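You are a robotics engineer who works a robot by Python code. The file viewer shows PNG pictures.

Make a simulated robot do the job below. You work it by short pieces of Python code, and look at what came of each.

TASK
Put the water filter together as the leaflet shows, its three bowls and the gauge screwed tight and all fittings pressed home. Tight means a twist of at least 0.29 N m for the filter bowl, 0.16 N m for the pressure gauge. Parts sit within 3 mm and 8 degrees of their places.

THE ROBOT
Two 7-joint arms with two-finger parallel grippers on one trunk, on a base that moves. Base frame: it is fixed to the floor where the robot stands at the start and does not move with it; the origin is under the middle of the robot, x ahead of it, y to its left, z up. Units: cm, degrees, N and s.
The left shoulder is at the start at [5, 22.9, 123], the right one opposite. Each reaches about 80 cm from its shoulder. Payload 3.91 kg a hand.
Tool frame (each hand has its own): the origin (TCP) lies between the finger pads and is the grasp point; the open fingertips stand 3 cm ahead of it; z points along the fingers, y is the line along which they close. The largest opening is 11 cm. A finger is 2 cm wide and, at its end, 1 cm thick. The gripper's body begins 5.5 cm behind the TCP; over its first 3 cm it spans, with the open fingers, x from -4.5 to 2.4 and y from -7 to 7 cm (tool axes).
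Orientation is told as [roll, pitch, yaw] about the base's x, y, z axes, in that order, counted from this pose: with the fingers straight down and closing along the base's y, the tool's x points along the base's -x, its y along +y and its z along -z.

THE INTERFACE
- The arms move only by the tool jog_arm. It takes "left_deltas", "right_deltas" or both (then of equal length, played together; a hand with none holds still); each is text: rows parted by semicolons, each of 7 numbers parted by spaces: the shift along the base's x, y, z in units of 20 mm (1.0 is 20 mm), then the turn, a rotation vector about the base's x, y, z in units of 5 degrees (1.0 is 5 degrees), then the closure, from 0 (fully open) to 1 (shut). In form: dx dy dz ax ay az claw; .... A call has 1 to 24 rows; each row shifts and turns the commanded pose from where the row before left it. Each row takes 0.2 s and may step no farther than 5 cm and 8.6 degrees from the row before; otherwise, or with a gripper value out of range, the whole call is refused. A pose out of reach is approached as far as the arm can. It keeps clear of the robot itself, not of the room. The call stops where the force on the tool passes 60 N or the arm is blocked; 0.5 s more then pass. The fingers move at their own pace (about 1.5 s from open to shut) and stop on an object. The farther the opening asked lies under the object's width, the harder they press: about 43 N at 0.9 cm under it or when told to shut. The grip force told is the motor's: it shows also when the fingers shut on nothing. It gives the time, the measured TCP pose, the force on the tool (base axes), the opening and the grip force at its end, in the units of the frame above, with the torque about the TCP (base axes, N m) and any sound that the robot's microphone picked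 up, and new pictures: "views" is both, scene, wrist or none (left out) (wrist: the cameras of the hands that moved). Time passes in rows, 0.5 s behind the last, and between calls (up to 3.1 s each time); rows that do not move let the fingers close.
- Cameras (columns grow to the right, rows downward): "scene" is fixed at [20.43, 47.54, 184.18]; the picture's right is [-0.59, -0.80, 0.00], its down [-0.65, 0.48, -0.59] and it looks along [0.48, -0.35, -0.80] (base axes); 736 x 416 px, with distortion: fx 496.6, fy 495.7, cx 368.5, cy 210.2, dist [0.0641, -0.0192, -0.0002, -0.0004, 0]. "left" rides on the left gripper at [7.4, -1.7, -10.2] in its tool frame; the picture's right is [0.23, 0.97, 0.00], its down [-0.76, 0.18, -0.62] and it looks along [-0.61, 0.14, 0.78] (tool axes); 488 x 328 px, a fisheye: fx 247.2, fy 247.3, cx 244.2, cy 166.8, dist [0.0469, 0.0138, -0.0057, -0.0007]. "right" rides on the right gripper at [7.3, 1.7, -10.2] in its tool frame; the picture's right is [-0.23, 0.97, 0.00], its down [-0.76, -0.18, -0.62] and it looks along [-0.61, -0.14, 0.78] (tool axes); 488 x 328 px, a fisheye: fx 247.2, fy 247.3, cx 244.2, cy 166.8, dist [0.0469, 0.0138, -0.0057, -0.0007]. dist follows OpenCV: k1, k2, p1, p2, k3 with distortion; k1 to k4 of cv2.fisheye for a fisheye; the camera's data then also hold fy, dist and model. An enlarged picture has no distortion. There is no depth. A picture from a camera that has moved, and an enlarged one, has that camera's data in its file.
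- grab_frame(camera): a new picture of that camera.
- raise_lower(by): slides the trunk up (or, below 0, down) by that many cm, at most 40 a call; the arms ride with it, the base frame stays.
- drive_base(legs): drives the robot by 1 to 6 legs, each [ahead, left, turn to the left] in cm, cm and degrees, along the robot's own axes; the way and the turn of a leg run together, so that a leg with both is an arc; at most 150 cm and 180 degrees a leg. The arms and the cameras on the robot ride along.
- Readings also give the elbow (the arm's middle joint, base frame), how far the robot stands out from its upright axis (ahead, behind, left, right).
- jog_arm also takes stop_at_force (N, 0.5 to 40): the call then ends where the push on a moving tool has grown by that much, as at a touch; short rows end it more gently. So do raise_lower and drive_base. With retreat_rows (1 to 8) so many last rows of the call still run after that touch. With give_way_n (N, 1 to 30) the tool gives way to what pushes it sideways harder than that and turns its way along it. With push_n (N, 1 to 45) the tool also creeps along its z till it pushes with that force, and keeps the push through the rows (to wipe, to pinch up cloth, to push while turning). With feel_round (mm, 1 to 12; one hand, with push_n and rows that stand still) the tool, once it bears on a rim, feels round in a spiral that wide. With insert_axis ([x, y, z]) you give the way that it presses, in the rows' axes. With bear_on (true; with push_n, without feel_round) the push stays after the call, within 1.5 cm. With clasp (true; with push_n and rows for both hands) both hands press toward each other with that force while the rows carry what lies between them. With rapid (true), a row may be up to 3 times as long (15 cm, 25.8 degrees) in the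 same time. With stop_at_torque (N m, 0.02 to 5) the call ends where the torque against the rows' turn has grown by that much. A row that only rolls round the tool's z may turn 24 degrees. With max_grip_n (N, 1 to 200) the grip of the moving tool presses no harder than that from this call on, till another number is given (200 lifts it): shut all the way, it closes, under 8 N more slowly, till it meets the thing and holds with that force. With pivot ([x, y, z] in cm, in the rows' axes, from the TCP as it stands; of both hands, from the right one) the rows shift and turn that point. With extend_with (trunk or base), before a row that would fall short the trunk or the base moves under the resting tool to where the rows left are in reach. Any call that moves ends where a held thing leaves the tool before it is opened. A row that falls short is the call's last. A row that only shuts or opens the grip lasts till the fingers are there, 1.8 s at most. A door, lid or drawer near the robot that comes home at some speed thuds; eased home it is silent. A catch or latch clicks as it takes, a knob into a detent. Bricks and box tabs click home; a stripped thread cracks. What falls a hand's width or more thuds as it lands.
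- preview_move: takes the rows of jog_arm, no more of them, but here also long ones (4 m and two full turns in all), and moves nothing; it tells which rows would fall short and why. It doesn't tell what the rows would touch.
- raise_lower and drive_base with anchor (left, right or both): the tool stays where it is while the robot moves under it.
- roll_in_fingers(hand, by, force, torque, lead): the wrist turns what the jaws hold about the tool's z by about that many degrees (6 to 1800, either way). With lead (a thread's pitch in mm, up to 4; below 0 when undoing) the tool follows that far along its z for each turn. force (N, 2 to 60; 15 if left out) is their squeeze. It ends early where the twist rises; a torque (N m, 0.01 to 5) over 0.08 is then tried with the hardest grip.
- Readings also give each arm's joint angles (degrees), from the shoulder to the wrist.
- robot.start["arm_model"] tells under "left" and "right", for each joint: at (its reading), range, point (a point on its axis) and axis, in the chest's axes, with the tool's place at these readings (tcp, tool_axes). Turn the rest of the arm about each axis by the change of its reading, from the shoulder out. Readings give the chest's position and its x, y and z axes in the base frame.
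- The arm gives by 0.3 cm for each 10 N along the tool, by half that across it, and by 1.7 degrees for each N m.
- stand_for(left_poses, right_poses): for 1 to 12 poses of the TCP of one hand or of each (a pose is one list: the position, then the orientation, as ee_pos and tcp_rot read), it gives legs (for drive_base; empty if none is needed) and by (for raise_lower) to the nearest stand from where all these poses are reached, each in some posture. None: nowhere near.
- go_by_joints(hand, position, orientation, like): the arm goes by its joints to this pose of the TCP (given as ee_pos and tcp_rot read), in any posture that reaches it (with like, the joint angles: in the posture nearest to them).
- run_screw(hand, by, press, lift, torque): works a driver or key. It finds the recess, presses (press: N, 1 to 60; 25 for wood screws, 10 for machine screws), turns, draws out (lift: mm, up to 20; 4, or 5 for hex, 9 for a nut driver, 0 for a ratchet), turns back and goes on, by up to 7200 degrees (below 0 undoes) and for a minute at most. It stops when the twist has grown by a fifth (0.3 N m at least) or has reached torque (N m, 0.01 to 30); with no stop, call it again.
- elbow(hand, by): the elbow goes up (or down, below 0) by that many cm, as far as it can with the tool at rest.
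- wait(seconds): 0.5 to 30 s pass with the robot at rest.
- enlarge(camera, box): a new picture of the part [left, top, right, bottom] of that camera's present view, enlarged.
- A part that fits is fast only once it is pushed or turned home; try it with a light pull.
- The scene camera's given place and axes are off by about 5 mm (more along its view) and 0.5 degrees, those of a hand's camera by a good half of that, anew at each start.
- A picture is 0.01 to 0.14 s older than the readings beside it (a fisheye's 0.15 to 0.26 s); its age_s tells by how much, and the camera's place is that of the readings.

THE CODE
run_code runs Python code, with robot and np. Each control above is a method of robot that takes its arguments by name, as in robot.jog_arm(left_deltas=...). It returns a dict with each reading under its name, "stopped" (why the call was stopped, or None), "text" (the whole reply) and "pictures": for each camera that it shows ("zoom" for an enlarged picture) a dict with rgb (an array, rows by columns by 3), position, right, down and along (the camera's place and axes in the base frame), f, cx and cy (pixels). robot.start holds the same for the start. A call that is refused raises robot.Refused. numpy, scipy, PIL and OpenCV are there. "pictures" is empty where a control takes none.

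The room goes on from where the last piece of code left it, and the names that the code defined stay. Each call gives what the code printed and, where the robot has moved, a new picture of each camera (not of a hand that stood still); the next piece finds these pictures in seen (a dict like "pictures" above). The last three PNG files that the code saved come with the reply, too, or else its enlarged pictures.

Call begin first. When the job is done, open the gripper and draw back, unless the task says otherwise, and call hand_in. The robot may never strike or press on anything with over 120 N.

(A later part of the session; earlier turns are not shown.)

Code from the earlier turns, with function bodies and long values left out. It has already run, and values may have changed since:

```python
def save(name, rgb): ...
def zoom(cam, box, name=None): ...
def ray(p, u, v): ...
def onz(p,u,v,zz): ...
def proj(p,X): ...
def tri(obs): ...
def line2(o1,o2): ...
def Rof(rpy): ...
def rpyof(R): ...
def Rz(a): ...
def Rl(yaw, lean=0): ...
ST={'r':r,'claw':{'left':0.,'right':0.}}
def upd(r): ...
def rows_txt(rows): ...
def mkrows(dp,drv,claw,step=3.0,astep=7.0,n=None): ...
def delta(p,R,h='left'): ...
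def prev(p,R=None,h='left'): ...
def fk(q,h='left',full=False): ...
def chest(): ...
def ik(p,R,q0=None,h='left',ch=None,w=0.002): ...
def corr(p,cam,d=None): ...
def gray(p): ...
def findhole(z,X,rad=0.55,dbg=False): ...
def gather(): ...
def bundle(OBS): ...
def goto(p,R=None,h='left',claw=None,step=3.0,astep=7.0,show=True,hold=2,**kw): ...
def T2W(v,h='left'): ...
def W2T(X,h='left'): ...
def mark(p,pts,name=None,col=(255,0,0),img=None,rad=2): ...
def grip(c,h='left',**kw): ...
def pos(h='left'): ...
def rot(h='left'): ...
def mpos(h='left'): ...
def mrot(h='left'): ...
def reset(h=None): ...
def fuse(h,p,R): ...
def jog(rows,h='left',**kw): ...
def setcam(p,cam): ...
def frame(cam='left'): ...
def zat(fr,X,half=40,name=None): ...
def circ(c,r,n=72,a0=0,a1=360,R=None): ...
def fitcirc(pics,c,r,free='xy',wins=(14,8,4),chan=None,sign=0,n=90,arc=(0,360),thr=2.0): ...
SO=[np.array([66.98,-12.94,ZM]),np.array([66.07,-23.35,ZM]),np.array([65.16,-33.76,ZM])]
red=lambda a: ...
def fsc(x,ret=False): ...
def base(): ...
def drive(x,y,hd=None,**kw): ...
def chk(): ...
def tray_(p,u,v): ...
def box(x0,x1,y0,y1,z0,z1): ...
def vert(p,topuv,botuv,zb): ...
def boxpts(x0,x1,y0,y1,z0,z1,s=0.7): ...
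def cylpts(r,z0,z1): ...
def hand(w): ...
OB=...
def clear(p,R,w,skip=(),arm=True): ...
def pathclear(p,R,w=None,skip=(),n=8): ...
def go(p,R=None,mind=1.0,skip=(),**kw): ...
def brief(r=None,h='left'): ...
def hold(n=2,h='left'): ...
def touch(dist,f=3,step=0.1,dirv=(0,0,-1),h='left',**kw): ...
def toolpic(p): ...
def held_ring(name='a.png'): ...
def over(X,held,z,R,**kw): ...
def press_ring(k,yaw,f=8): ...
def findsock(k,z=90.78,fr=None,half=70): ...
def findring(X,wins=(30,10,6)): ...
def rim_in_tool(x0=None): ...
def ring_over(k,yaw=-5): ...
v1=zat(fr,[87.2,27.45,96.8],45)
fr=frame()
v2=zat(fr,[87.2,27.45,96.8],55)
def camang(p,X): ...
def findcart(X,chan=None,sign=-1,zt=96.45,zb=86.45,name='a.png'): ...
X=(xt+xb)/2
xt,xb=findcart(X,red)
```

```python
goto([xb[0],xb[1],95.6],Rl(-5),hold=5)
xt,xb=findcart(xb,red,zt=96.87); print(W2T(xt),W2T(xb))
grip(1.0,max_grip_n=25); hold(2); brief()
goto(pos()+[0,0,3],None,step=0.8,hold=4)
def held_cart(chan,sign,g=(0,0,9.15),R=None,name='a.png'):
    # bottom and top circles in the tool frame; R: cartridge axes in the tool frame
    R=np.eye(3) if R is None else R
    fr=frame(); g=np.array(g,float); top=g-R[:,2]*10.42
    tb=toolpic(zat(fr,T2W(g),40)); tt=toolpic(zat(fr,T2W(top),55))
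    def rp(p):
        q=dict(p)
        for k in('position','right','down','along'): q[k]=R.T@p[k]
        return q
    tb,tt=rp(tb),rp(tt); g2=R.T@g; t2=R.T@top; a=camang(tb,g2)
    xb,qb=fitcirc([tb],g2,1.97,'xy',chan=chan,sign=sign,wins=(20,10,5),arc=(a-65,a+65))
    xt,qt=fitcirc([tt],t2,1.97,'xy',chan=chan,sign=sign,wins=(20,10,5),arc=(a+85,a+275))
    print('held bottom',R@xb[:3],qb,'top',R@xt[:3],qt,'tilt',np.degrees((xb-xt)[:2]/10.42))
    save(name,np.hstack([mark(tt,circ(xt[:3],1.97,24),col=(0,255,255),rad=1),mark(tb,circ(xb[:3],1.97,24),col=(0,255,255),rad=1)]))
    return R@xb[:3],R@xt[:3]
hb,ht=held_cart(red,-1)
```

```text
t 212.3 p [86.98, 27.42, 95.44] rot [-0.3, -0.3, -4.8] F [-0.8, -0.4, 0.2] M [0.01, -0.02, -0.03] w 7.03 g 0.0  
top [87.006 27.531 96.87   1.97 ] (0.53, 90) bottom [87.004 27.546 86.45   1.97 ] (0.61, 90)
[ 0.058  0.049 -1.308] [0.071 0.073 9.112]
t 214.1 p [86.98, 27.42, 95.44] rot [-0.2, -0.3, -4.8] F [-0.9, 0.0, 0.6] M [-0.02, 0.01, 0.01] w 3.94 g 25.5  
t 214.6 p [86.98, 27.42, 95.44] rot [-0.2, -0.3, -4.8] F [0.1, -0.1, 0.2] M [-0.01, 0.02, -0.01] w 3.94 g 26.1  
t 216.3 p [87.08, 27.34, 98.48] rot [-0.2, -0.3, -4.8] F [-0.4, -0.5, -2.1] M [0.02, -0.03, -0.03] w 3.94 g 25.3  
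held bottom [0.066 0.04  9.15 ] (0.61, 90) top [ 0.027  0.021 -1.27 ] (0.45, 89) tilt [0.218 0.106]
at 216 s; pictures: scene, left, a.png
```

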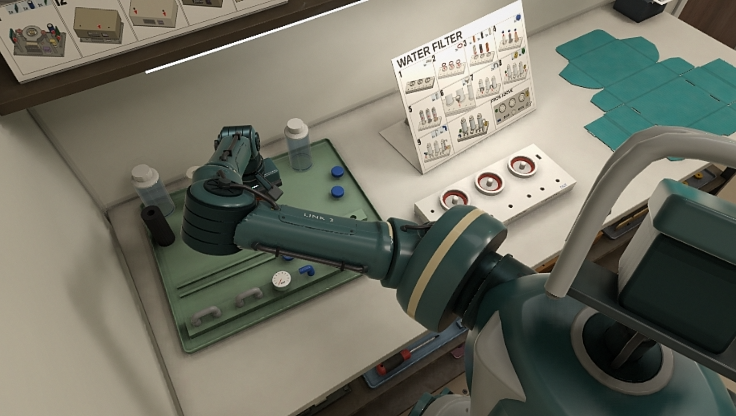

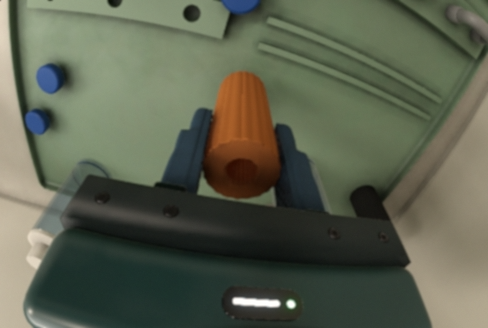

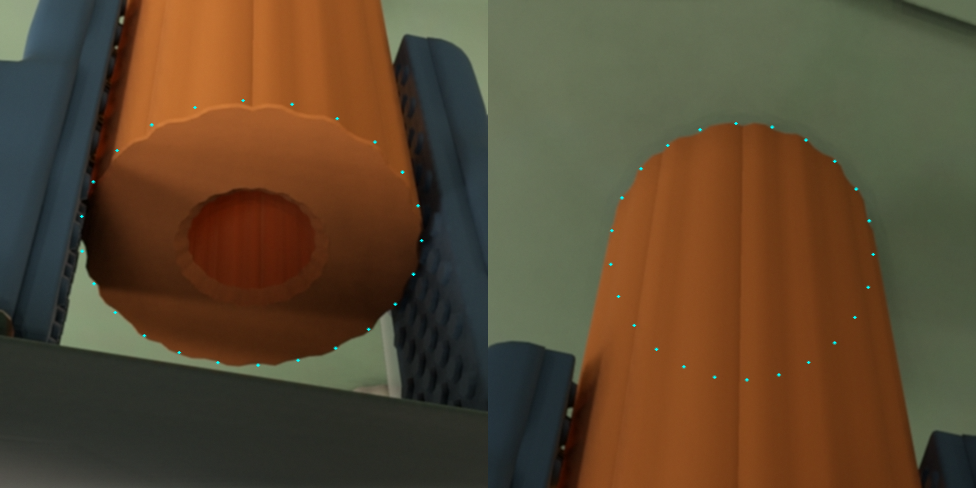

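```python
_hand=hand; HELD={'pts':None}
def hand(w):
    P=_hand(w)
    if HELD['pts'] is not None: P['held']=HELD['pts']
    return P
def setheld(g,r,L,R=None):
    R=np.eye(3) if R is None else R
    HELD['pts']=np.array(g)+cylpts(r,0,-L)@R.T
del OB['orange']; setheld(hb,2.0,10.4)
for k in range(3): OB['s%d'%k]=(SO[k][0],SO[k][1],3.6,91.4)
go([86,24,103],Rl(-5),step=2)
go([78,4,104],Rl(-5))
go([69,-12,104],Rl(-5))
def sock_tool(k,zr=90.78,name='a.png',half=55,arc=None):
    fr=frame(); X=np.r_[SO[k][:2],zr]; v=zat(fr,X,half); best=None; a=camang(fr,X); arc=arc or (a-115,a+115)
    for dx in (-0.3,-0.15,0,0.15,0.3):
        for dy in (-0.15,0,0.15):
            x,q=fitcirc([v],X+[dx,dy,0],3.57,'xy',wins=(4,3),sign=-1,thr=0.8,arc=arc,n=60)
            xi,qi=fitcirc([v],x[:3],3.08,'xy',wins=(3,),sign=1,thr=0.8,arc=arc,n=60)
            sc_=q[0]*q[1]+qi[0]*qi[1]*(np.linalg.norm(xi[:2]-x[:2])<0.08)
            if best is None or sc_>best[0]: best=(sc_,x,q,xi,qi)
    x=best[1]; print('socket',k,x[:2]-SO[k][:2],best[2],best[3][:2]-SO[k][:2],best[4])
    im=mark(v,circ(x[:3],3.57,36),rad=1); mark(v,circ(x[:3],3.08,36),name,img=im,col=(0,0,255),rad=1); return x[:3],v
go(SO[2]+[0,0,14],Rl(-5),hold=6)
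xs,v=sock_tool(2)
over(xs,hb,101.2,Rl(-5),step=1,hold=6)
xs,v=sock_tool(2); print('err',xs-T2W(hb))
```

```text
t 217.4 p [85.89, 23.86, 102.95] rot [0.2, 0.1, -4.8] F [0.2, 0.4, -1.9] M [0.01, -0.01, -0.01] w 3.94 g 25.4  
t 219.7 p [78.1, 4.2, 103.84] rot [0.2, 0.1, -4.8] F [-0.5, -0.4, -2.0] M [0.02, 0.02, -0.03] w 3.94 g 25.1  
t 221.7 p [68.73, -12.03, 104.24] rot [-0.1, -0.2, -5.3] F [-0.1, 0.7, -1.4] M [-0.05, -0.02, 0.01] w 3.94 g 25.2  
t 224.5 p [65.23, -33.73, 103.86] rot [0.2, 0.0, -5.3] F [0.4, 0.8, -1.5] M [0.02, 0.02, 0.0] w 3.94 g 25.2  
socket 2 [-0.011 -0.004] (0.87, 55) [-0.036 -0.004] (1.0, 26)
t 226.4 p [65.24, -33.85, 101.23] rot [0.2, 0.0, -5.3] F [0.5, 0.8, -1.6] M [0.01, 0.02, -0.02] w 3.94 g 25.5  
socket 2 [ 0.02  -0.007] (0.94, 53) [-0.001 -0.002] (1.0, 42)
err [ 0.049  0.017 -1.255]
at 226 s; pictures: scene, left, a.png
```

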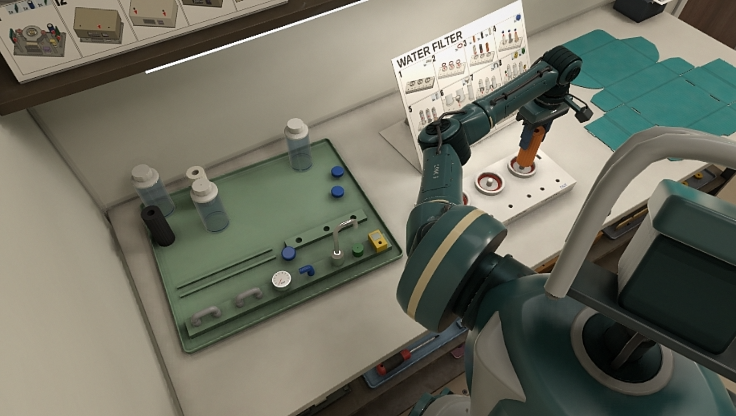

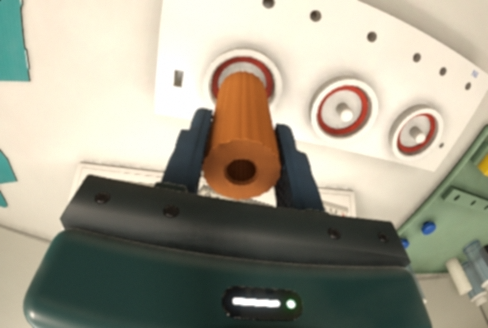

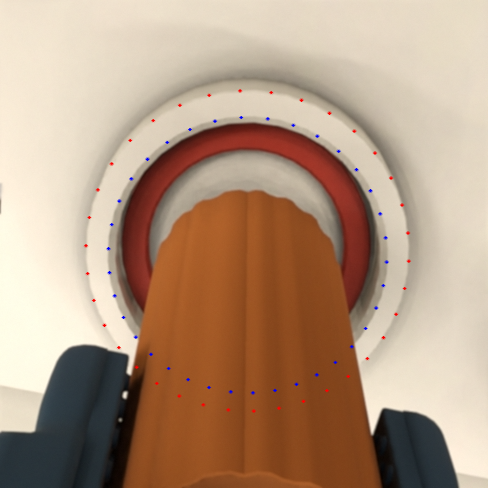

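```python
over(xs,hb,101.1,Rl(-5),hold=2)
r=touch(3.0,f=6,step=0.13); print('bottom z',mpos()[2]-9.12); print(r['text'][-400:])
v=zat(frame(),SO[2],55); save('a.png',v['rgb'])
```

```text
t 227.2 p [65.24, -33.95, 101.13] rot [0.2, 0.0, -4.8] F [-0.7, 0.0, -1.0] M [0.01, 0.0, 0.01] w 3.94 g 25.3  
t 232.4 p [65.24, -33.9, 98.72] rot [0.1, -0.1, -4.8] F [0.0, 0.2, 0.2] M [-0.03, -0.01, 0.01] w 3.94 g 25.8 STOP: stopped in row 23 (left hand): the force on the tool changed by as much as was asked; the commanded pose now lies on the row's line, as far along as t 
bottom z 89.6
n, up): [-44.4, 5.9]
robot x, y, heading: [20.48, 15.95, -76.2]
stands out: [65.3, 29.5, 45.8, 45.8]
chest position: [20.51, 16.08, 122.46]
chest axes: [[0.2427, -0.9701, 0.0001], [0.9701, 0.2427, 0.0], [0.0, 0.0001, 1.0]]
stops so far: 1
stopped in row 23 (left hand): the force on the tool changed by as much as was asked; the commanded pose now lies on the row's line, as far along as the tool got
at 232 s; pictures: scene, left, a.png
```

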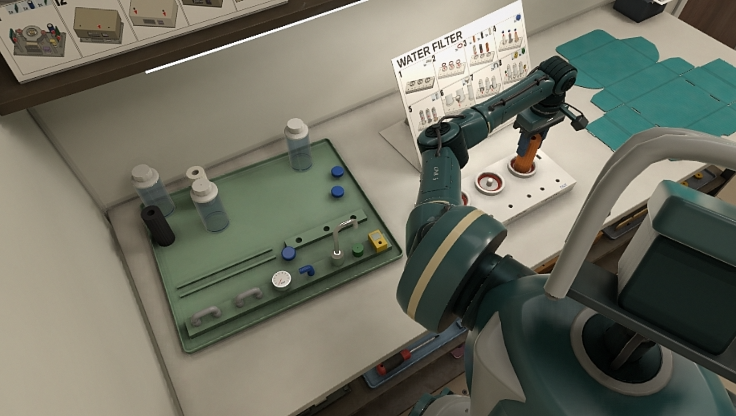

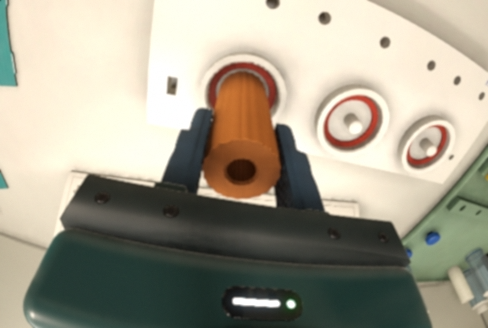

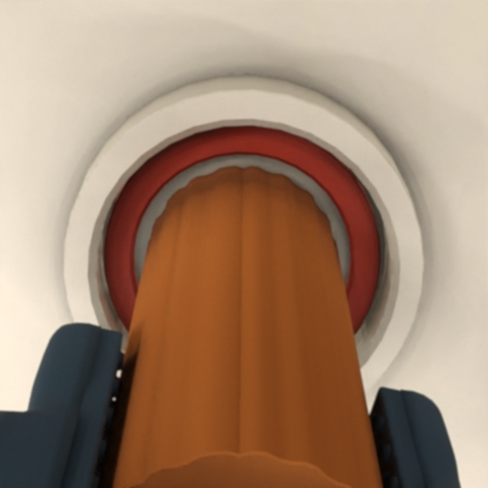

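```python
def push(f,n=8,h='left',**kw):
    r=jog([[0]*6+[ST['claw'][h]]]*n,h,push_n=f,**kw); brief(r,h); return r
push(15,n=8)
z0=mpos()[2]
r=jog(mkrows([0,0,0.4],[0,0,0],1,step=0.1)+[[0]*6+[1]]*3,stop_at_force=6); brief(); print(r.get('left_mean force'))
```

```text
t 234.1 p [65.21, -33.86, 98.71] rot [-0.1, -0.4, -4.8] F [1.3, 1.8, 12.8] M [0.08, -0.11, 0.02] w 3.94 g 25.1  
t 235.1 p [65.2, -33.88, 98.71] rot [-0.1, -0.4, -4.8] F [-0.4, -0.2, 0.1] M [0.02, -0.01, 0.0] w 3.94 g 25.4 STOP: stopped in row 2 (left hand): the force on the tool changed by as much as was asked; the commanded pose now lies on the row's line, as far along as th 
None
at 235 s; pictures: scene
```

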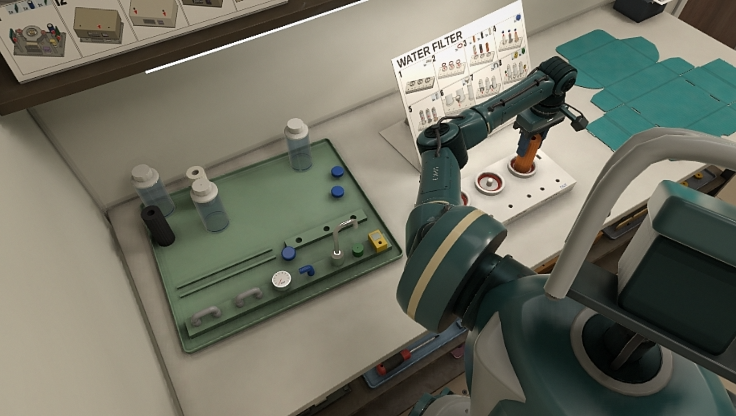

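```python
r=jog(mkrows([0,0,0.3],[0,0,0],1,step=0.1)+[[0]*6+[1]]*3,stop_at_force=5); brief(); print(r.get('left_mean force'))
r=touch(0.7,f=6)
grip(0.36); hold(2); HELD['pts']=None
OB['c2']=(SO[2][0],SO[2][1],2.1,100.1)
goto(pos()+[0,0,6.5],None,step=1.5,hold=4)
xt,xb=findcart(SO[2],red,zt=100.02,zb=89.6); print(xt-SO[2],xb-SO[2])
```

```text
t 236.4 p [65.12, -33.82, 99.05] rot [0.2, 0.2, -4.8] F [0.4, -0.3, -1.8] M [0.01, 0.02, -0.03] w 3.94 g 25.5  
[0.27, -0.07, -1.3]
t 238.6 p [65.2, -33.9, 98.71] rot [0.2, 0.3, -4.8] F [-1.1, 2.0, 1.4] M [0.02, 0.03, 0.03] w 3.94 g 25.8 STOP: stopped in row 7 (left hand): the force on the tool changed by as much as was asked; the commanded pose now lies on the row's line, as far along as th 
t 239.5 p [65.19, -33.9, 98.72] rot [0.2, 0.3, -4.8] F [-0.4, -0.7, 0.6] M [0.02, 0.01, -0.02] w 7.01 g 0.0  
t 241.9 p [65.17, -33.9, 105.23] rot [0.2, 0.3, -4.8] F [-0.6, 0.2, -0.4] M [0.02, 0.0, 0.0] w 7.01 g 0.0  
top [ 65.11  -33.895 100.02    1.97 ] (0.77, 90) bottom [ 65.121 -33.92   89.6     1.97 ] (0.7, 90)
[-0.05  -0.135 10.47 ] [-0.039 -0.16   0.05 ]
at 242 s; pictures: scene, left, a.png
```

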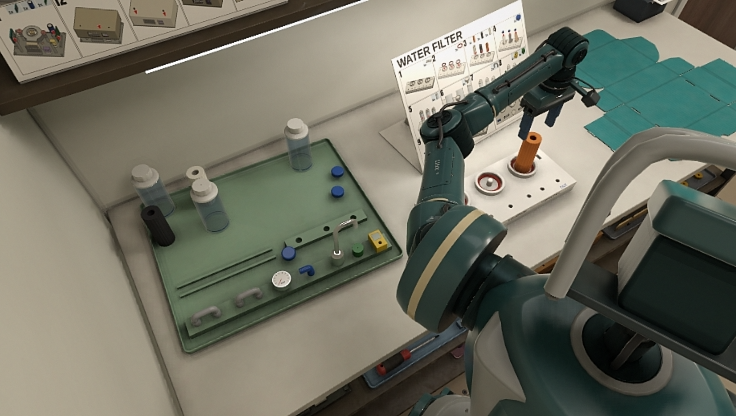

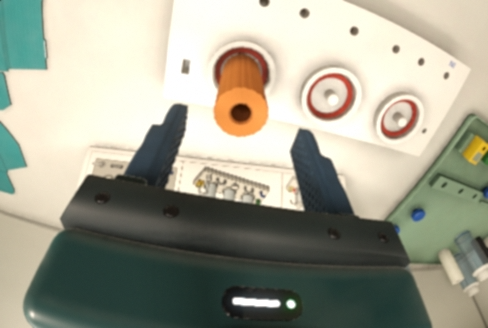

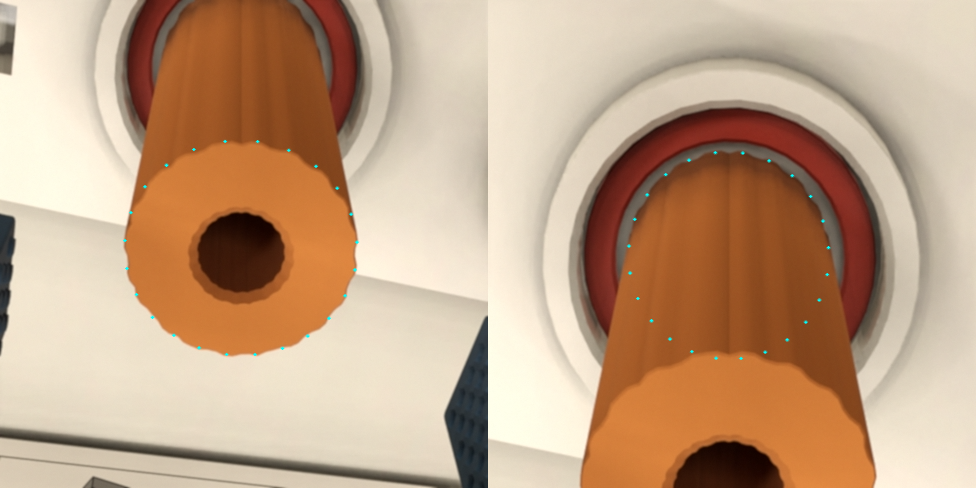

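```python
go([70,-10,106],Rl(-5))
r=drive(20.4,24.5)
print(ST['r']['stands out'])
for n,(x,y) in dict(black=(100.3,46.3),white=(105.1,33.7)).items():
    for yaw,lean in[(0,0),(20,0),(0,12),(20,12)]:
        print(n,yaw,lean,clear([x,y,95.8],Rl(yaw,lean),6,skip=(n,)),ik([x,y,95.8],Rl(yaw,lean))[0].round())
```

```text
t 244.3 p [70.05, -10.09, 106.0] rot [-0.2, -0.2, -5.3] F [0.7, -0.3, 0.2] M [0.01, 0.02, 0.01] w 7.01 g 0.0  
t 245.6 p [70.1, -1.69, 106.07] rot [-0.2, -0.2, -5.3] F [-0.2, -0.4, 0.6] M [0.02, -0.02, 0.01] w 7.01 g 0.1  
base [20.44, 24.13, -76.0]
[44.5, 29.5, 59.8, 45.7]
black 0 0 [('motor-bowl1', 1.1), ('body-bowl2', 3.1), ('body-bowl1', 3.1)] [ 115.  108. -113.   19.   86.  -83.  -11.]
black 20 0 [('motor-bowl1', 0.7), ('body-bowl1', 1.7), ('fing-bowl1', 3.0)] [ 115.  108. -113.   19.   86.  -83.    9.]
black 0 12 [('motor-bowl1', 2.6), ('body-bowl2', 3.0), ('body-leftwall', 3.7)] [  98.  122. -107.   49.   93.  -68.    3.]
black 20 12 [('motor-bowl1', 2.0), ('body-bowl2', 2.3), ('fing-bowl1', 2.6)] [  94.  121. -108.   50.   93.  -66.   26.]
white 0 0 [('body-bowl1', 1.7), ('body-bowl2', 2.3), ('fing-bowl1', 3.0), ('ik', np.float64(0.9))] [ 24.  84. -45.   8. 110. -80.  -4.]
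white 20 0 [('body-bowl2', 1.5), ('body-bowl1', 2.2), ('motor-bowl1', 2.6), ('ik', np.float64(0.9))] [ 24.  84. -45.   8. 110. -80.  16.]
white 0 12 [('body-bowl2', 1.1), ('cam-bowl2', 1.9), ('body-bowl1', 2.3)] [  71.  102. -106.   41.  118.  -59.   10.]
white 20 12 [('body-bowl2', 0.3), ('fing-bowl2', 1.6), ('cam-bowl2', 2.5)] [  60.  100. -100.   41.  118.  -60.   33.]
at 246 s; pictures: scene, right, left
```

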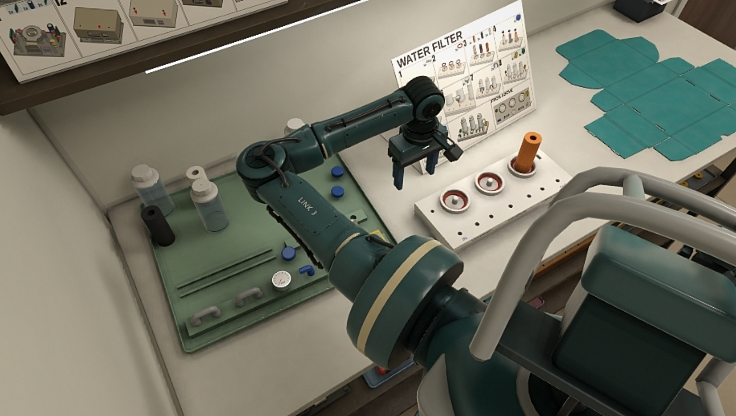

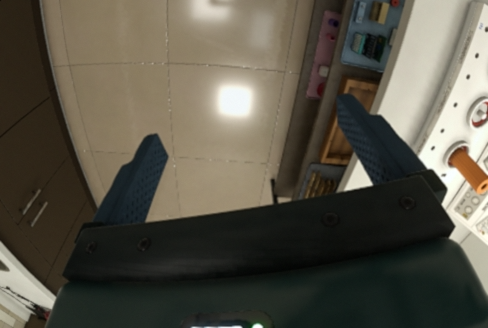

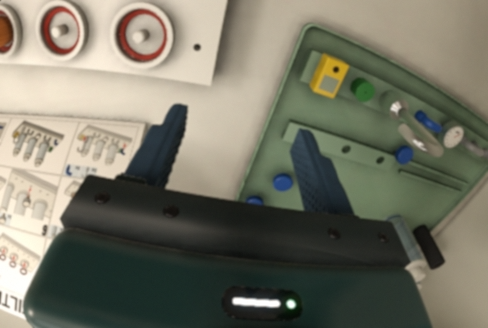

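```python
go([80,24,105],Rl(0),claw=0.42)
go([90,44,104],Rl(0,12))
go([99.3,46.2,102],Rl(0,12),hold=6)
print(ST['r']['left_joint angles'],ST['r']['left_elbow'])
xt,xb=findcart([100.3,46.3],None,1,zt=96.87)
```

```text
(off the aim by [-0.11  0.49 -0.01] )
t 248.8 p [79.89, 24.49, 104.99] rot [0.0, 0.5, -0.1] F [-0.2, -0.2, -0.8] M [-0.01, 0.0, 0.02] w 6.42 g 0.2  
  (off the aim by [ 0.19 -0.36 -0.23] )
t 251.3 p [90.19, 43.64, 103.77] rot [-0.1, -12.3, 0.1] F [-0.7, 0.0, 0.2] M [0.0, -0.02, -0.03] w 6.42 g 0.1  
t 253.3 p [99.47, 46.14, 102.11] rot [-0.1, -12.3, 0.1] F [-0.1, 0.4, -0.2] M [-0.01, 0.02, -0.03] w 6.42 g 0.0  
[77.4, 124.6, -99.2, 56.0, 106.0, -65.7, 5.5] [65.93, 46.62, 126.25]
top [99.93  46.505 96.87   1.97 ] (0.77, 90) bottom [99.94  46.496 86.45   1.97 ] (0.71, 90)
at 253 s; pictures: scene, left, a.png
```

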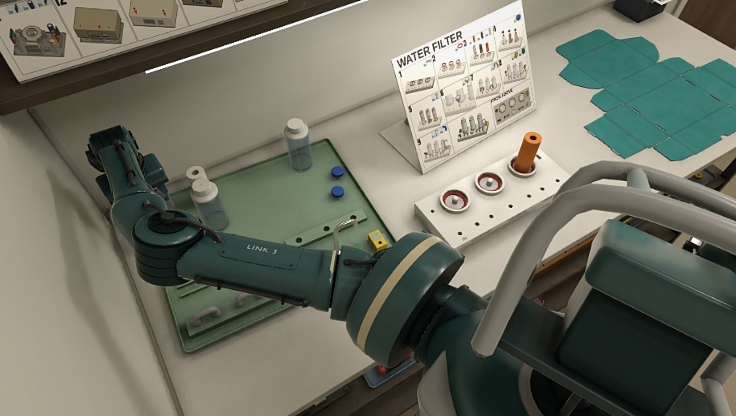

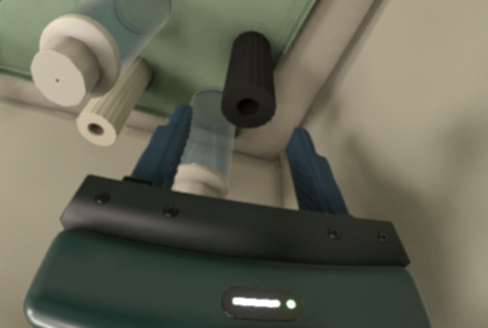

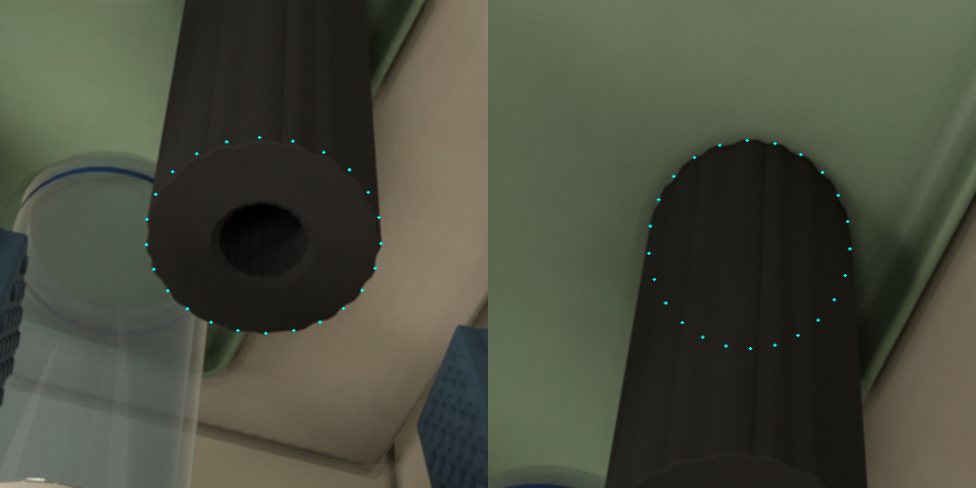

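```python
Xb=(xt+xb)/2
fr=frame(); print('bowl2 top',onz(fr,57,80,100.8),'white top',onz(fr,96,129,96.87))
blue=lambda a:a[...,2]-a[...,0]
vb1=zat(fr,[108.5,43.7,87.1],45); vb2=zat(fr,[97.2,35,100.8],50)
save('b.png',np.hstack([mark(vb1,circ([108.5,43.7,87.1],2.85,24)),mark(vb2,circ([97.2,35,100.8],1.9,24))]))
OB['black']=(Xb[0],Xb[1],2.1,96.9)
R_=Rl(0,12)
go([Xb[0]-0.2,Xb[1],97.0],R_,skip=('black',),step=1.2,hold=2,stop_at_force=5)
go([Xb[0]-0.2,Xb[1],95.9],R_,skip=('black',),step=1.2,hold=5,stop_at_force=5)
xt,xb=findcart(Xb,None,1,zt=96.87); print(W2T(xt),W2T(xb))
```

```text
bowl2 top [ 97.212  35.156 100.8  ] white top [104.841  34.142  96.87 ]
t 255.9 p [99.51, 46.25, 97.06] rot [0.3, -11.9, -0.1] F [0.4, 0.8, -0.2] M [0.03, 0.03, -0.03] w 6.42 g 0.1  
t 257.5 p [99.62, 46.51, 95.99] rot [0.3, -11.9, -0.1] F [-0.4, -0.4, 0.2] M [0.01, -0.01, 0.02] w 6.42 g 0.0  
top [100.021  46.495  96.87    1.97 ] (0.54, 87) bottom [100.15   46.478  86.45    1.97 ] (0.64, 90)
[-0.519 -0.    -0.861] [ 1.518 -0.029  9.359]
at 258 s; pictures: scene, left, b.png, a.png
```

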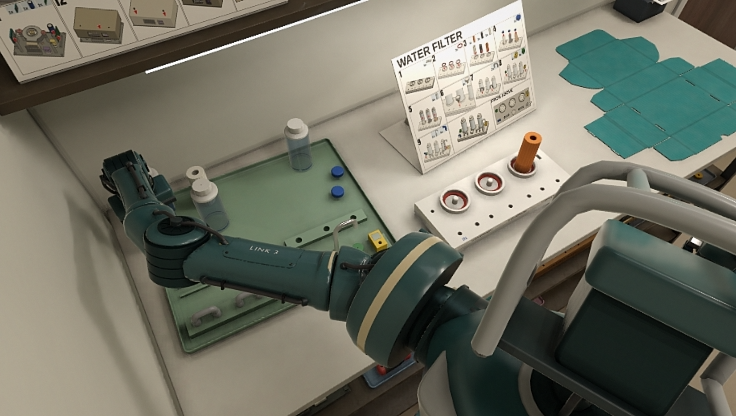

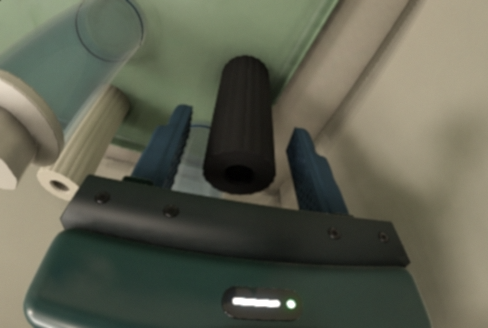

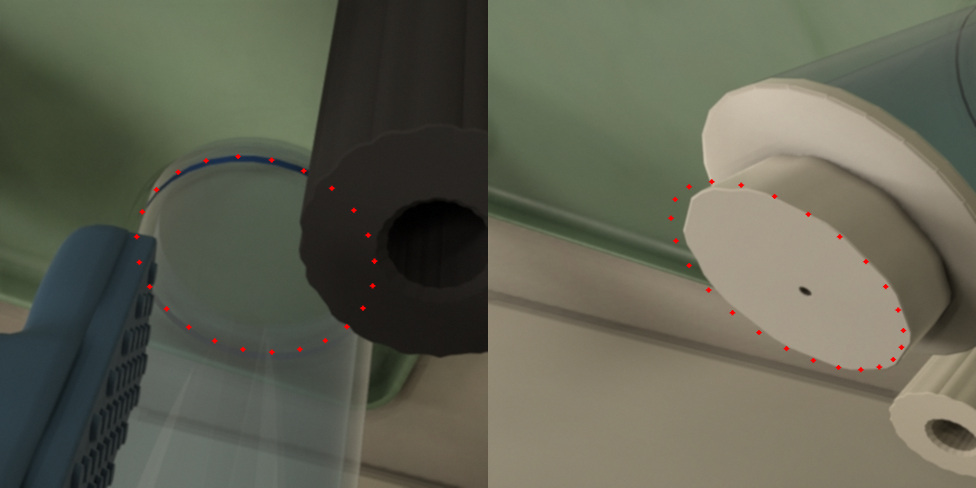

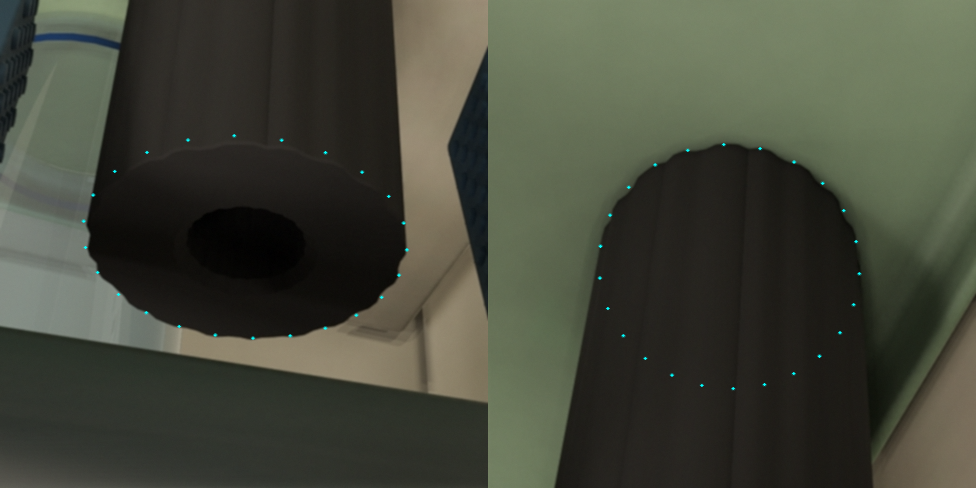

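```python
OB['bowl2']=(97.3,35.1,3.0,100.9); OB['white']=(104.95,34.05,2.1,96.9); OB['bowl1']=(108.6,43.75,3.0,100.9)
g0=W2T(xb); Rc=rot().T@np.diag([-1.,1,-1]); del OB['black']
grip(1.0,max_grip_n=25); hold(2); brief()
goto(pos()+[0,0,3],None,step=0.8,hold=2)
setheld(g0,2.0,10.4,Rc)
go([91,45,101],Rl(0,12),hold=4)
hb,ht=held_cart(None,1,g0,Rc)
```

```text
t 259.1 p [99.62, 46.51, 95.99] rot [0.3, -11.9, -0.1] F [0.1, 0.1, -0.4] M [-0.01, 0.03, 0.0] w 3.96 g 22.3  
t 259.6 p [99.62, 46.51, 95.99] rot [0.3, -11.9, -0.1] F [0.2, 0.6, 0.1] M [-0.03, 0.02, -0.01] w 3.96 g 22.9  
t 260.9 p [99.5, 46.4, 98.99] rot [0.3, -11.9, -0.1] F [0.0, -0.1, -1.0] M [0.0, 0.02, -0.02] w 3.96 g 22.6  
t 262.6 p [90.58, 45.05, 101.15] rot [0.1, -11.8, 0.1] F [-0.7, 0.3, -1.3] M [-0.02, -0.01, 0.01] w 3.96 g 22.9  
held bottom [ 1.507 -0.004  9.361] (0.57, 90) top [-0.52   0.017 -0.861] (0.57, 88) tilt [-0.762 -0.056]
at 263 s; pictures: scene, left, a.png
```

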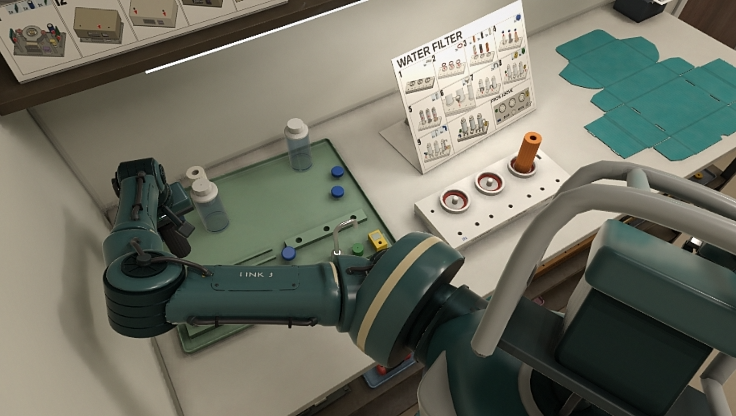

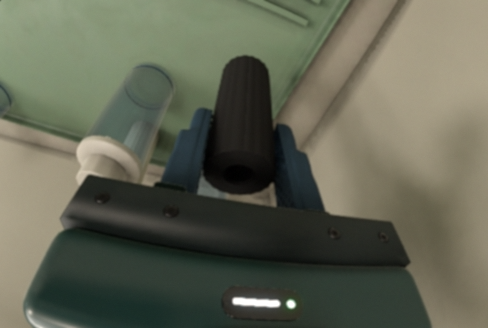

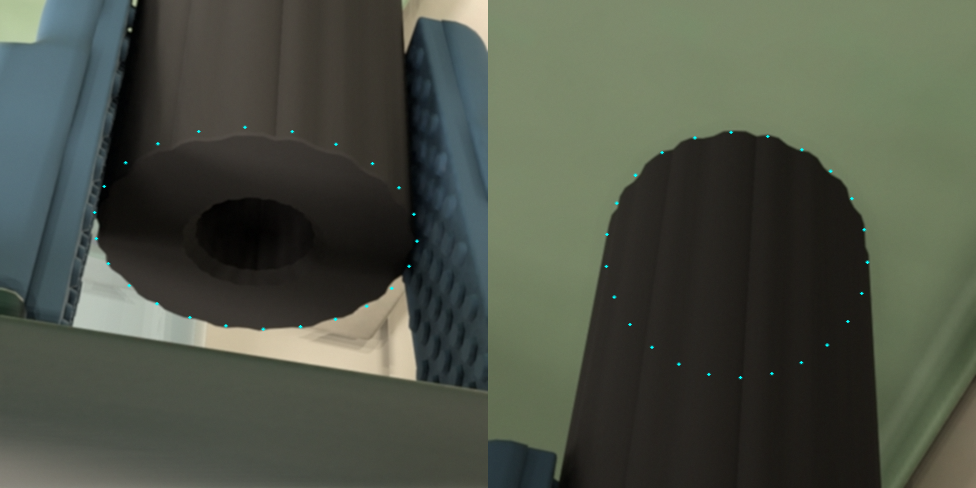

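```python
def over(X,held,z,R,**kw):
    # put the held point over X with that point at height z
    return goto(np.r_[X[:2],z]-R@np.array(held),R,**kw)
R_=Rl(-5,11.7)
go([86,38,103],Rl(0,12))
go([83,20,104],Rl(0,12))
go([77,3,104],R_)
go([68,-12,104],R_)
go(np.r_[SO[1][:2],94.5]-R_@hb,R_,hold=6)
xs,v=sock_tool(1)
over(xs,hb,92.0,R_,step=1,hold=6)
hb,ht=held_cart(None,1,hb,Rc,name='b.png')
xs,v=sock_tool(1); print('err',xs-T2W(hb))
```

```text
t 263.8 p [85.89, 37.96, 103.22] rot [0.1, -11.8, 0.1] F [0.7, 0.2, -1.3] M [0.0, 0.01, -0.02] w 3.96 g 23.0  
t 265.9 p [83.09, 20.11, 103.92] rot [-0.1, -12.2, 0.1] F [0.4, -0.4, -1.4] M [-0.02, 0.02, -0.01] w 3.96 g 22.5  
t 267.9 p [77.04, 2.9, 103.92] rot [-0.2, -11.9, -4.8] F [-0.7, 0.8, -0.9] M [0.0, 0.04, 0.02] w 3.96 g 23.1  
  (off the aim by [ 0.05  0.6  -0.24] )
t 269.7 p [68.05, -11.4, 103.76] rot [-0.2, -11.9, -4.8] F [-0.6, 0.5, -0.7] M [-0.03, 0.01, 0.02] w 3.96 g 22.7  
t 271.9 p [65.73, -23.52, 103.92] rot [0.0, -11.5, -5.3] F [0.1, 0.0, -1.3] M [-0.01, 0.0, 0.03] w 3.96 g 22.6  
socket 1 [-0.05   0.044] (0.79, 58) [-0.073  0.054] (1.0, 26)
t 273.8 p [65.63, -23.34, 101.45] rot [0.1, -11.5, -5.5] F [-0.2, -0.7, -0.8] M [0.0, 0.0, -0.02] w 3.96 g 23.0  
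held bottom [1.511 0.    9.36 ] (0.53, 90) top [-0.52   0.02  -0.861] (0.62, 86) tilt [-0.741 -0.05 ]
socket 1 [-0.025  0.083] (0.98, 56) [-0.034  0.095] (0.97, 36)
err [ 0.011  0.091 -1.242]
at 274 s; pictures: scene, left, b.png, a.png
```

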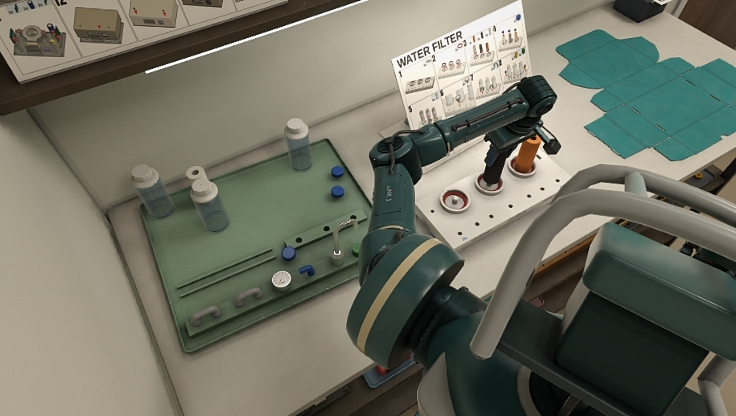

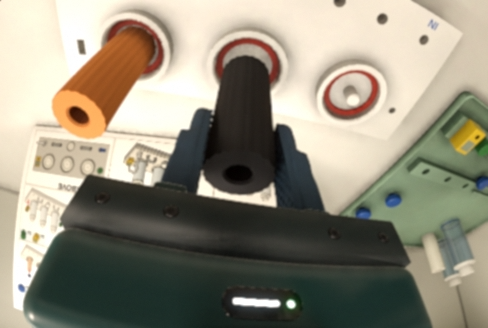

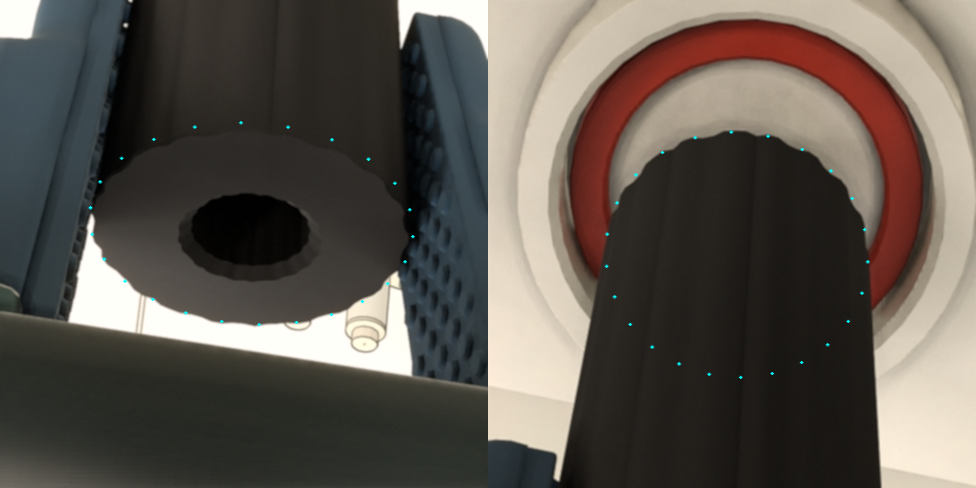

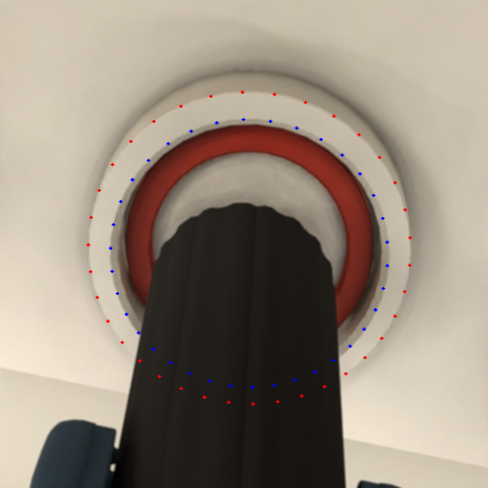

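```python
def mT2W(v,h='left'): return mpos(h)+mrot(h)@np.array(v,float)
over(xs,hb,91.85,R_,hold=3)
r=touch(2.9,f=7,step=0.125); zb_=mT2W(hb)[2]; print('bottom z',zb_)
if zb_<89.8:
    grip(0.4); hold(2); HELD['pts']=None
    OB['c1']=(SO[1][0],SO[1][1],2.1,100.1)
    goto(pos()+[-0.5,0,6.5],None,step=1.5,hold=4)
    xt,xb=findcart(SO[1],None,1,zt=100.02,zb=89.6); print(xt-SO[1],xb-SO[1])
```

```text
t 274.7 p [65.77, -23.37, 101.38] rot [0.1, -11.5, -5.5] F [0.2, -1.2, -1.4] M [-0.03, 0.01, 0.01] w 3.96 g 22.9  
t 279.7 p [65.66, -23.42, 99.31] rot [0.8, -11.5, -5.4] F [-1.1, 2.6, 0.1] M [0.26, 0.11, 0.0] w 3.96 g 22.9 STOP: stopped in row 23 (left hand): the force on the tool changed by as much as was asked; the commanded pose now lies on the row's line, as far along as t 
bottom z 89.83733341312399
at 280 s; pictures: scene, left
```

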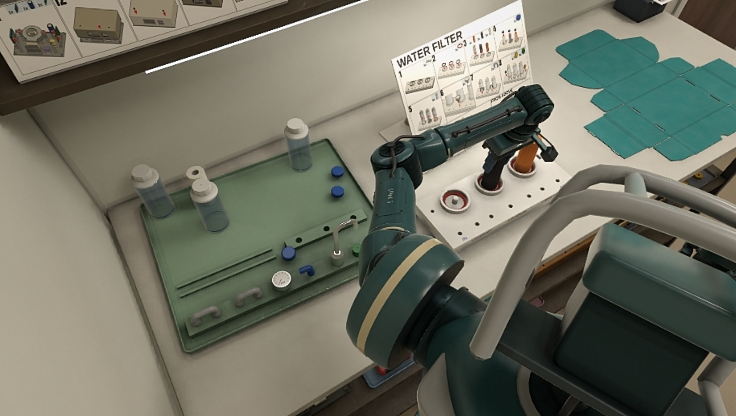

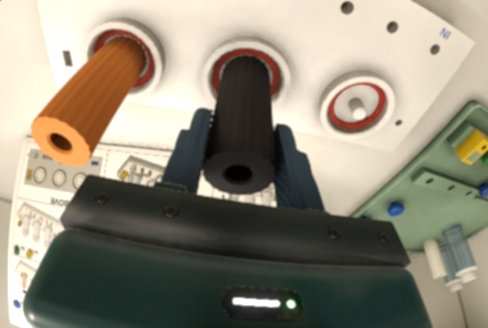

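```python
jog([[0,0.06,0,0,0,0,1]]+[[0]*6+[1]]*3); brief()
r=touch(0.8,f=9,step=0.08); zb_=mT2W(hb)[2]; print('bottom z',zb_)
hb2,ht2=held_cart(None,1,hb,Rc,name='b.png')
xs,v=sock_tool(1)
```

```text
t 280.6 p [65.65, -23.39, 99.31] rot [0.5, -11.5, -5.3] F [0.1, 0.5, -0.8] M [0.1, 0.0, -0.03] w 3.96 g 22.9  
t 282.8 p [65.64, -23.37, 99.3] rot [0.4, -11.6, -5.3] F [-1.2, 2.0, 0.8] M [0.07, 0.1, -0.01] w 3.96 g 22.5 STOP: stopped in row 8 (left hand): the force on the tool changed by as much as was asked; the commanded pose now lies on the row's line, as far along as th 
bottom z 89.82734769008087
held bottom [1.513 0.002 9.36 ] (0.59, 90) top [-0.515  0.02  -0.862] (0.65, 85) tilt [-0.759 -0.041]
socket 1 [0.031 0.152] (0.96, 57) [0.023 0.176] (0.78, 60)
at 283 s; pictures: scene, b.png, a.png
```

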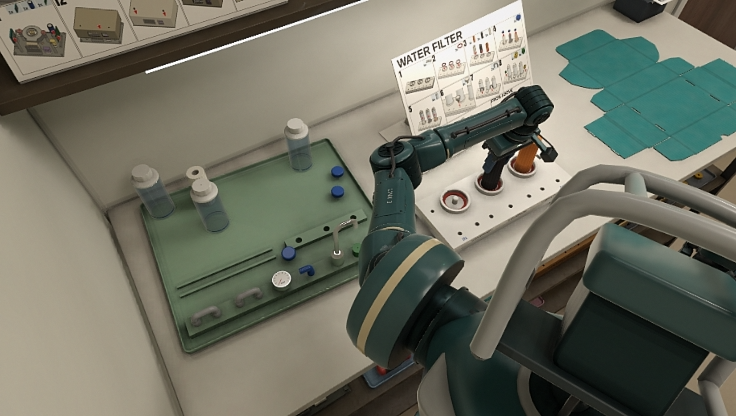

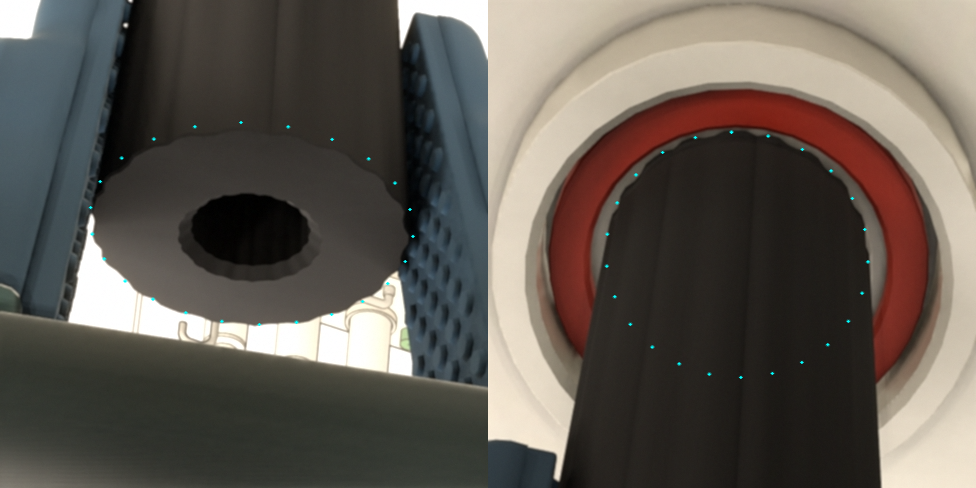

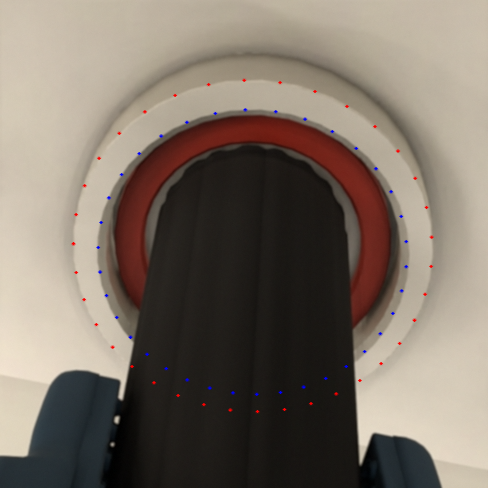

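```python
grip(0.4); hold(2); HELD['pts']=None
OB['c1']=(SO[1][0],SO[1][1],2.1,100.1)
goto(pos()+[-0.5,0,6.0],None,step=1.5,hold=1)
def toptouch(X,z0,w=2.0,f=4,d=1.2,yaw=-5):
    goto([X[0],X[1],z0+1.0],Rl(yaw),claw=1-w/11,hold=6,show=False)
    goto([X[0],X[1],z0],Rl(yaw),hold=2,show=False)
    r=touch(d,f=f,step=0.08); z=mpos()[2]-3
    goto(pos()+[0,0,1.5],None,hold=1,show=False); return z
print('black',toptouch(SO[1],103.7)); print('orange',toptouch(SO[2],103.7))
```

```text
t 283.8 p [65.62, -23.43, 99.26] rot [0.4, -11.7, -5.3] F [-0.7, 0.0, 0.8] M [-0.01, 0.0, 0.0] w 6.57 g 0.1  
t 285.8 p [65.02, -23.37, 105.23] rot [0.4, -11.6, -5.3] F [-0.6, 0.2, -0.1] M [-0.02, -0.01, 0.01] w 6.57 g 0.0  
t 290.5 p [66.12, -23.32, 103.11] rot [-0.3, 0.1, -4.9] F [-0.2, -0.2, 0.1] M [0.02, 0.02, 0.02] w 2.01 g 0.1 STOP: stopped in row 9 (left hand): the force on the tool changed by as much as was asked; the commanded pose now lies on the row's line, as far along as th 
black 100.11
  (off the aim by [ 0.11  1.66 -0.05] )
  (off the aim by [0.22 1.63 0.92] )
t 296.2 p [65.45, -32.07, 103.34] rot [0.1, -0.1, -4.8] F [0.1, -0.1, 0.4] M [-0.03, 0.04, 0.03] w 2.01 g 0.0  
orange 100.34
at 297 s; pictures: scene, left
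```

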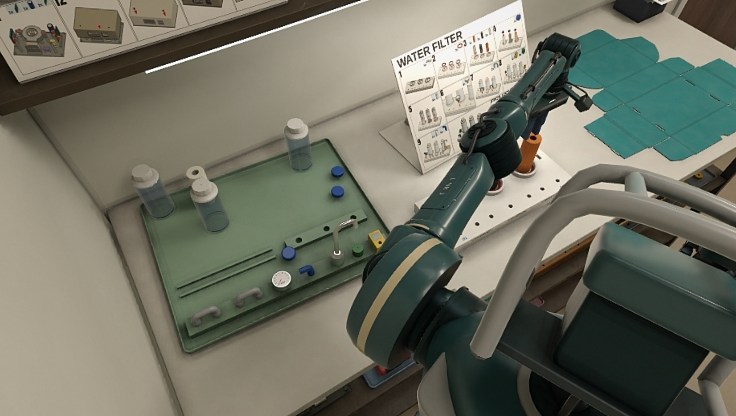

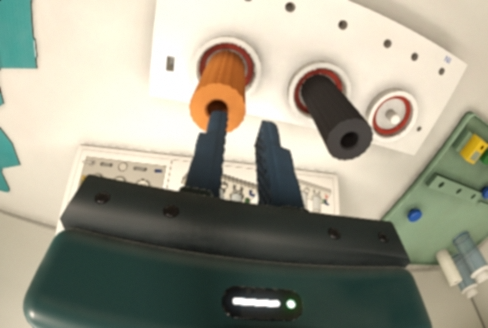

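```python
go([66,-24,107],Rl(-5),claw=0.45)
go([72,-5,106],Rl(-5))
go([86,20,104],Rl(0,11))
go([102,24,102.5],Rl(0,11))
go([104,33.9,102.5],Rl(0,11),hold=6)
xt,xb=findcart([104.95,34.05],None,-1,zt=96.87)
```

```text
t 298.3 p [65.97, -24.25, 107.0] rot [-0.1, 0.0, -5.3] F [0.1, 0.3, -0.4] M [-0.03, -0.04, -0.01] w 6.0 g 0.0  
t 300.3 p [71.99, -5.34, 106.2] rot [-0.1, 0.1, -5.3] F [0.1, 0.4, -0.6] M [0.02, -0.02, 0.03] w 6.0 g 0.1  
t 302.7 p [85.97, 20.33, 104.01] rot [-0.4, -10.8, 0.2] F [0.6, 0.1, -0.4] M [0.03, 0.06, 0.0] w 6.0 g 0.0  
t 304.7 p [102.03, 24.34, 102.6] rot [0.2, -10.8, 0.0] F [-0.5, -0.2, 0.2] M [-0.01, -0.02, 0.0] w 6.0 g 0.1  
t 306.7 p [103.96, 34.24, 102.45] rot [-0.2, -11.3, 0.0] F [0.1, -0.2, 0.6] M [0.02, -0.01, 0.0] w 6.0 g 0.0  
top [105.176  33.794  96.87    1.97 ] (0.79, 90) bottom [105.225  33.791  86.45    1.97 ] (0.74, 31)
at 307 s; pictures: scene, left, a.png
```

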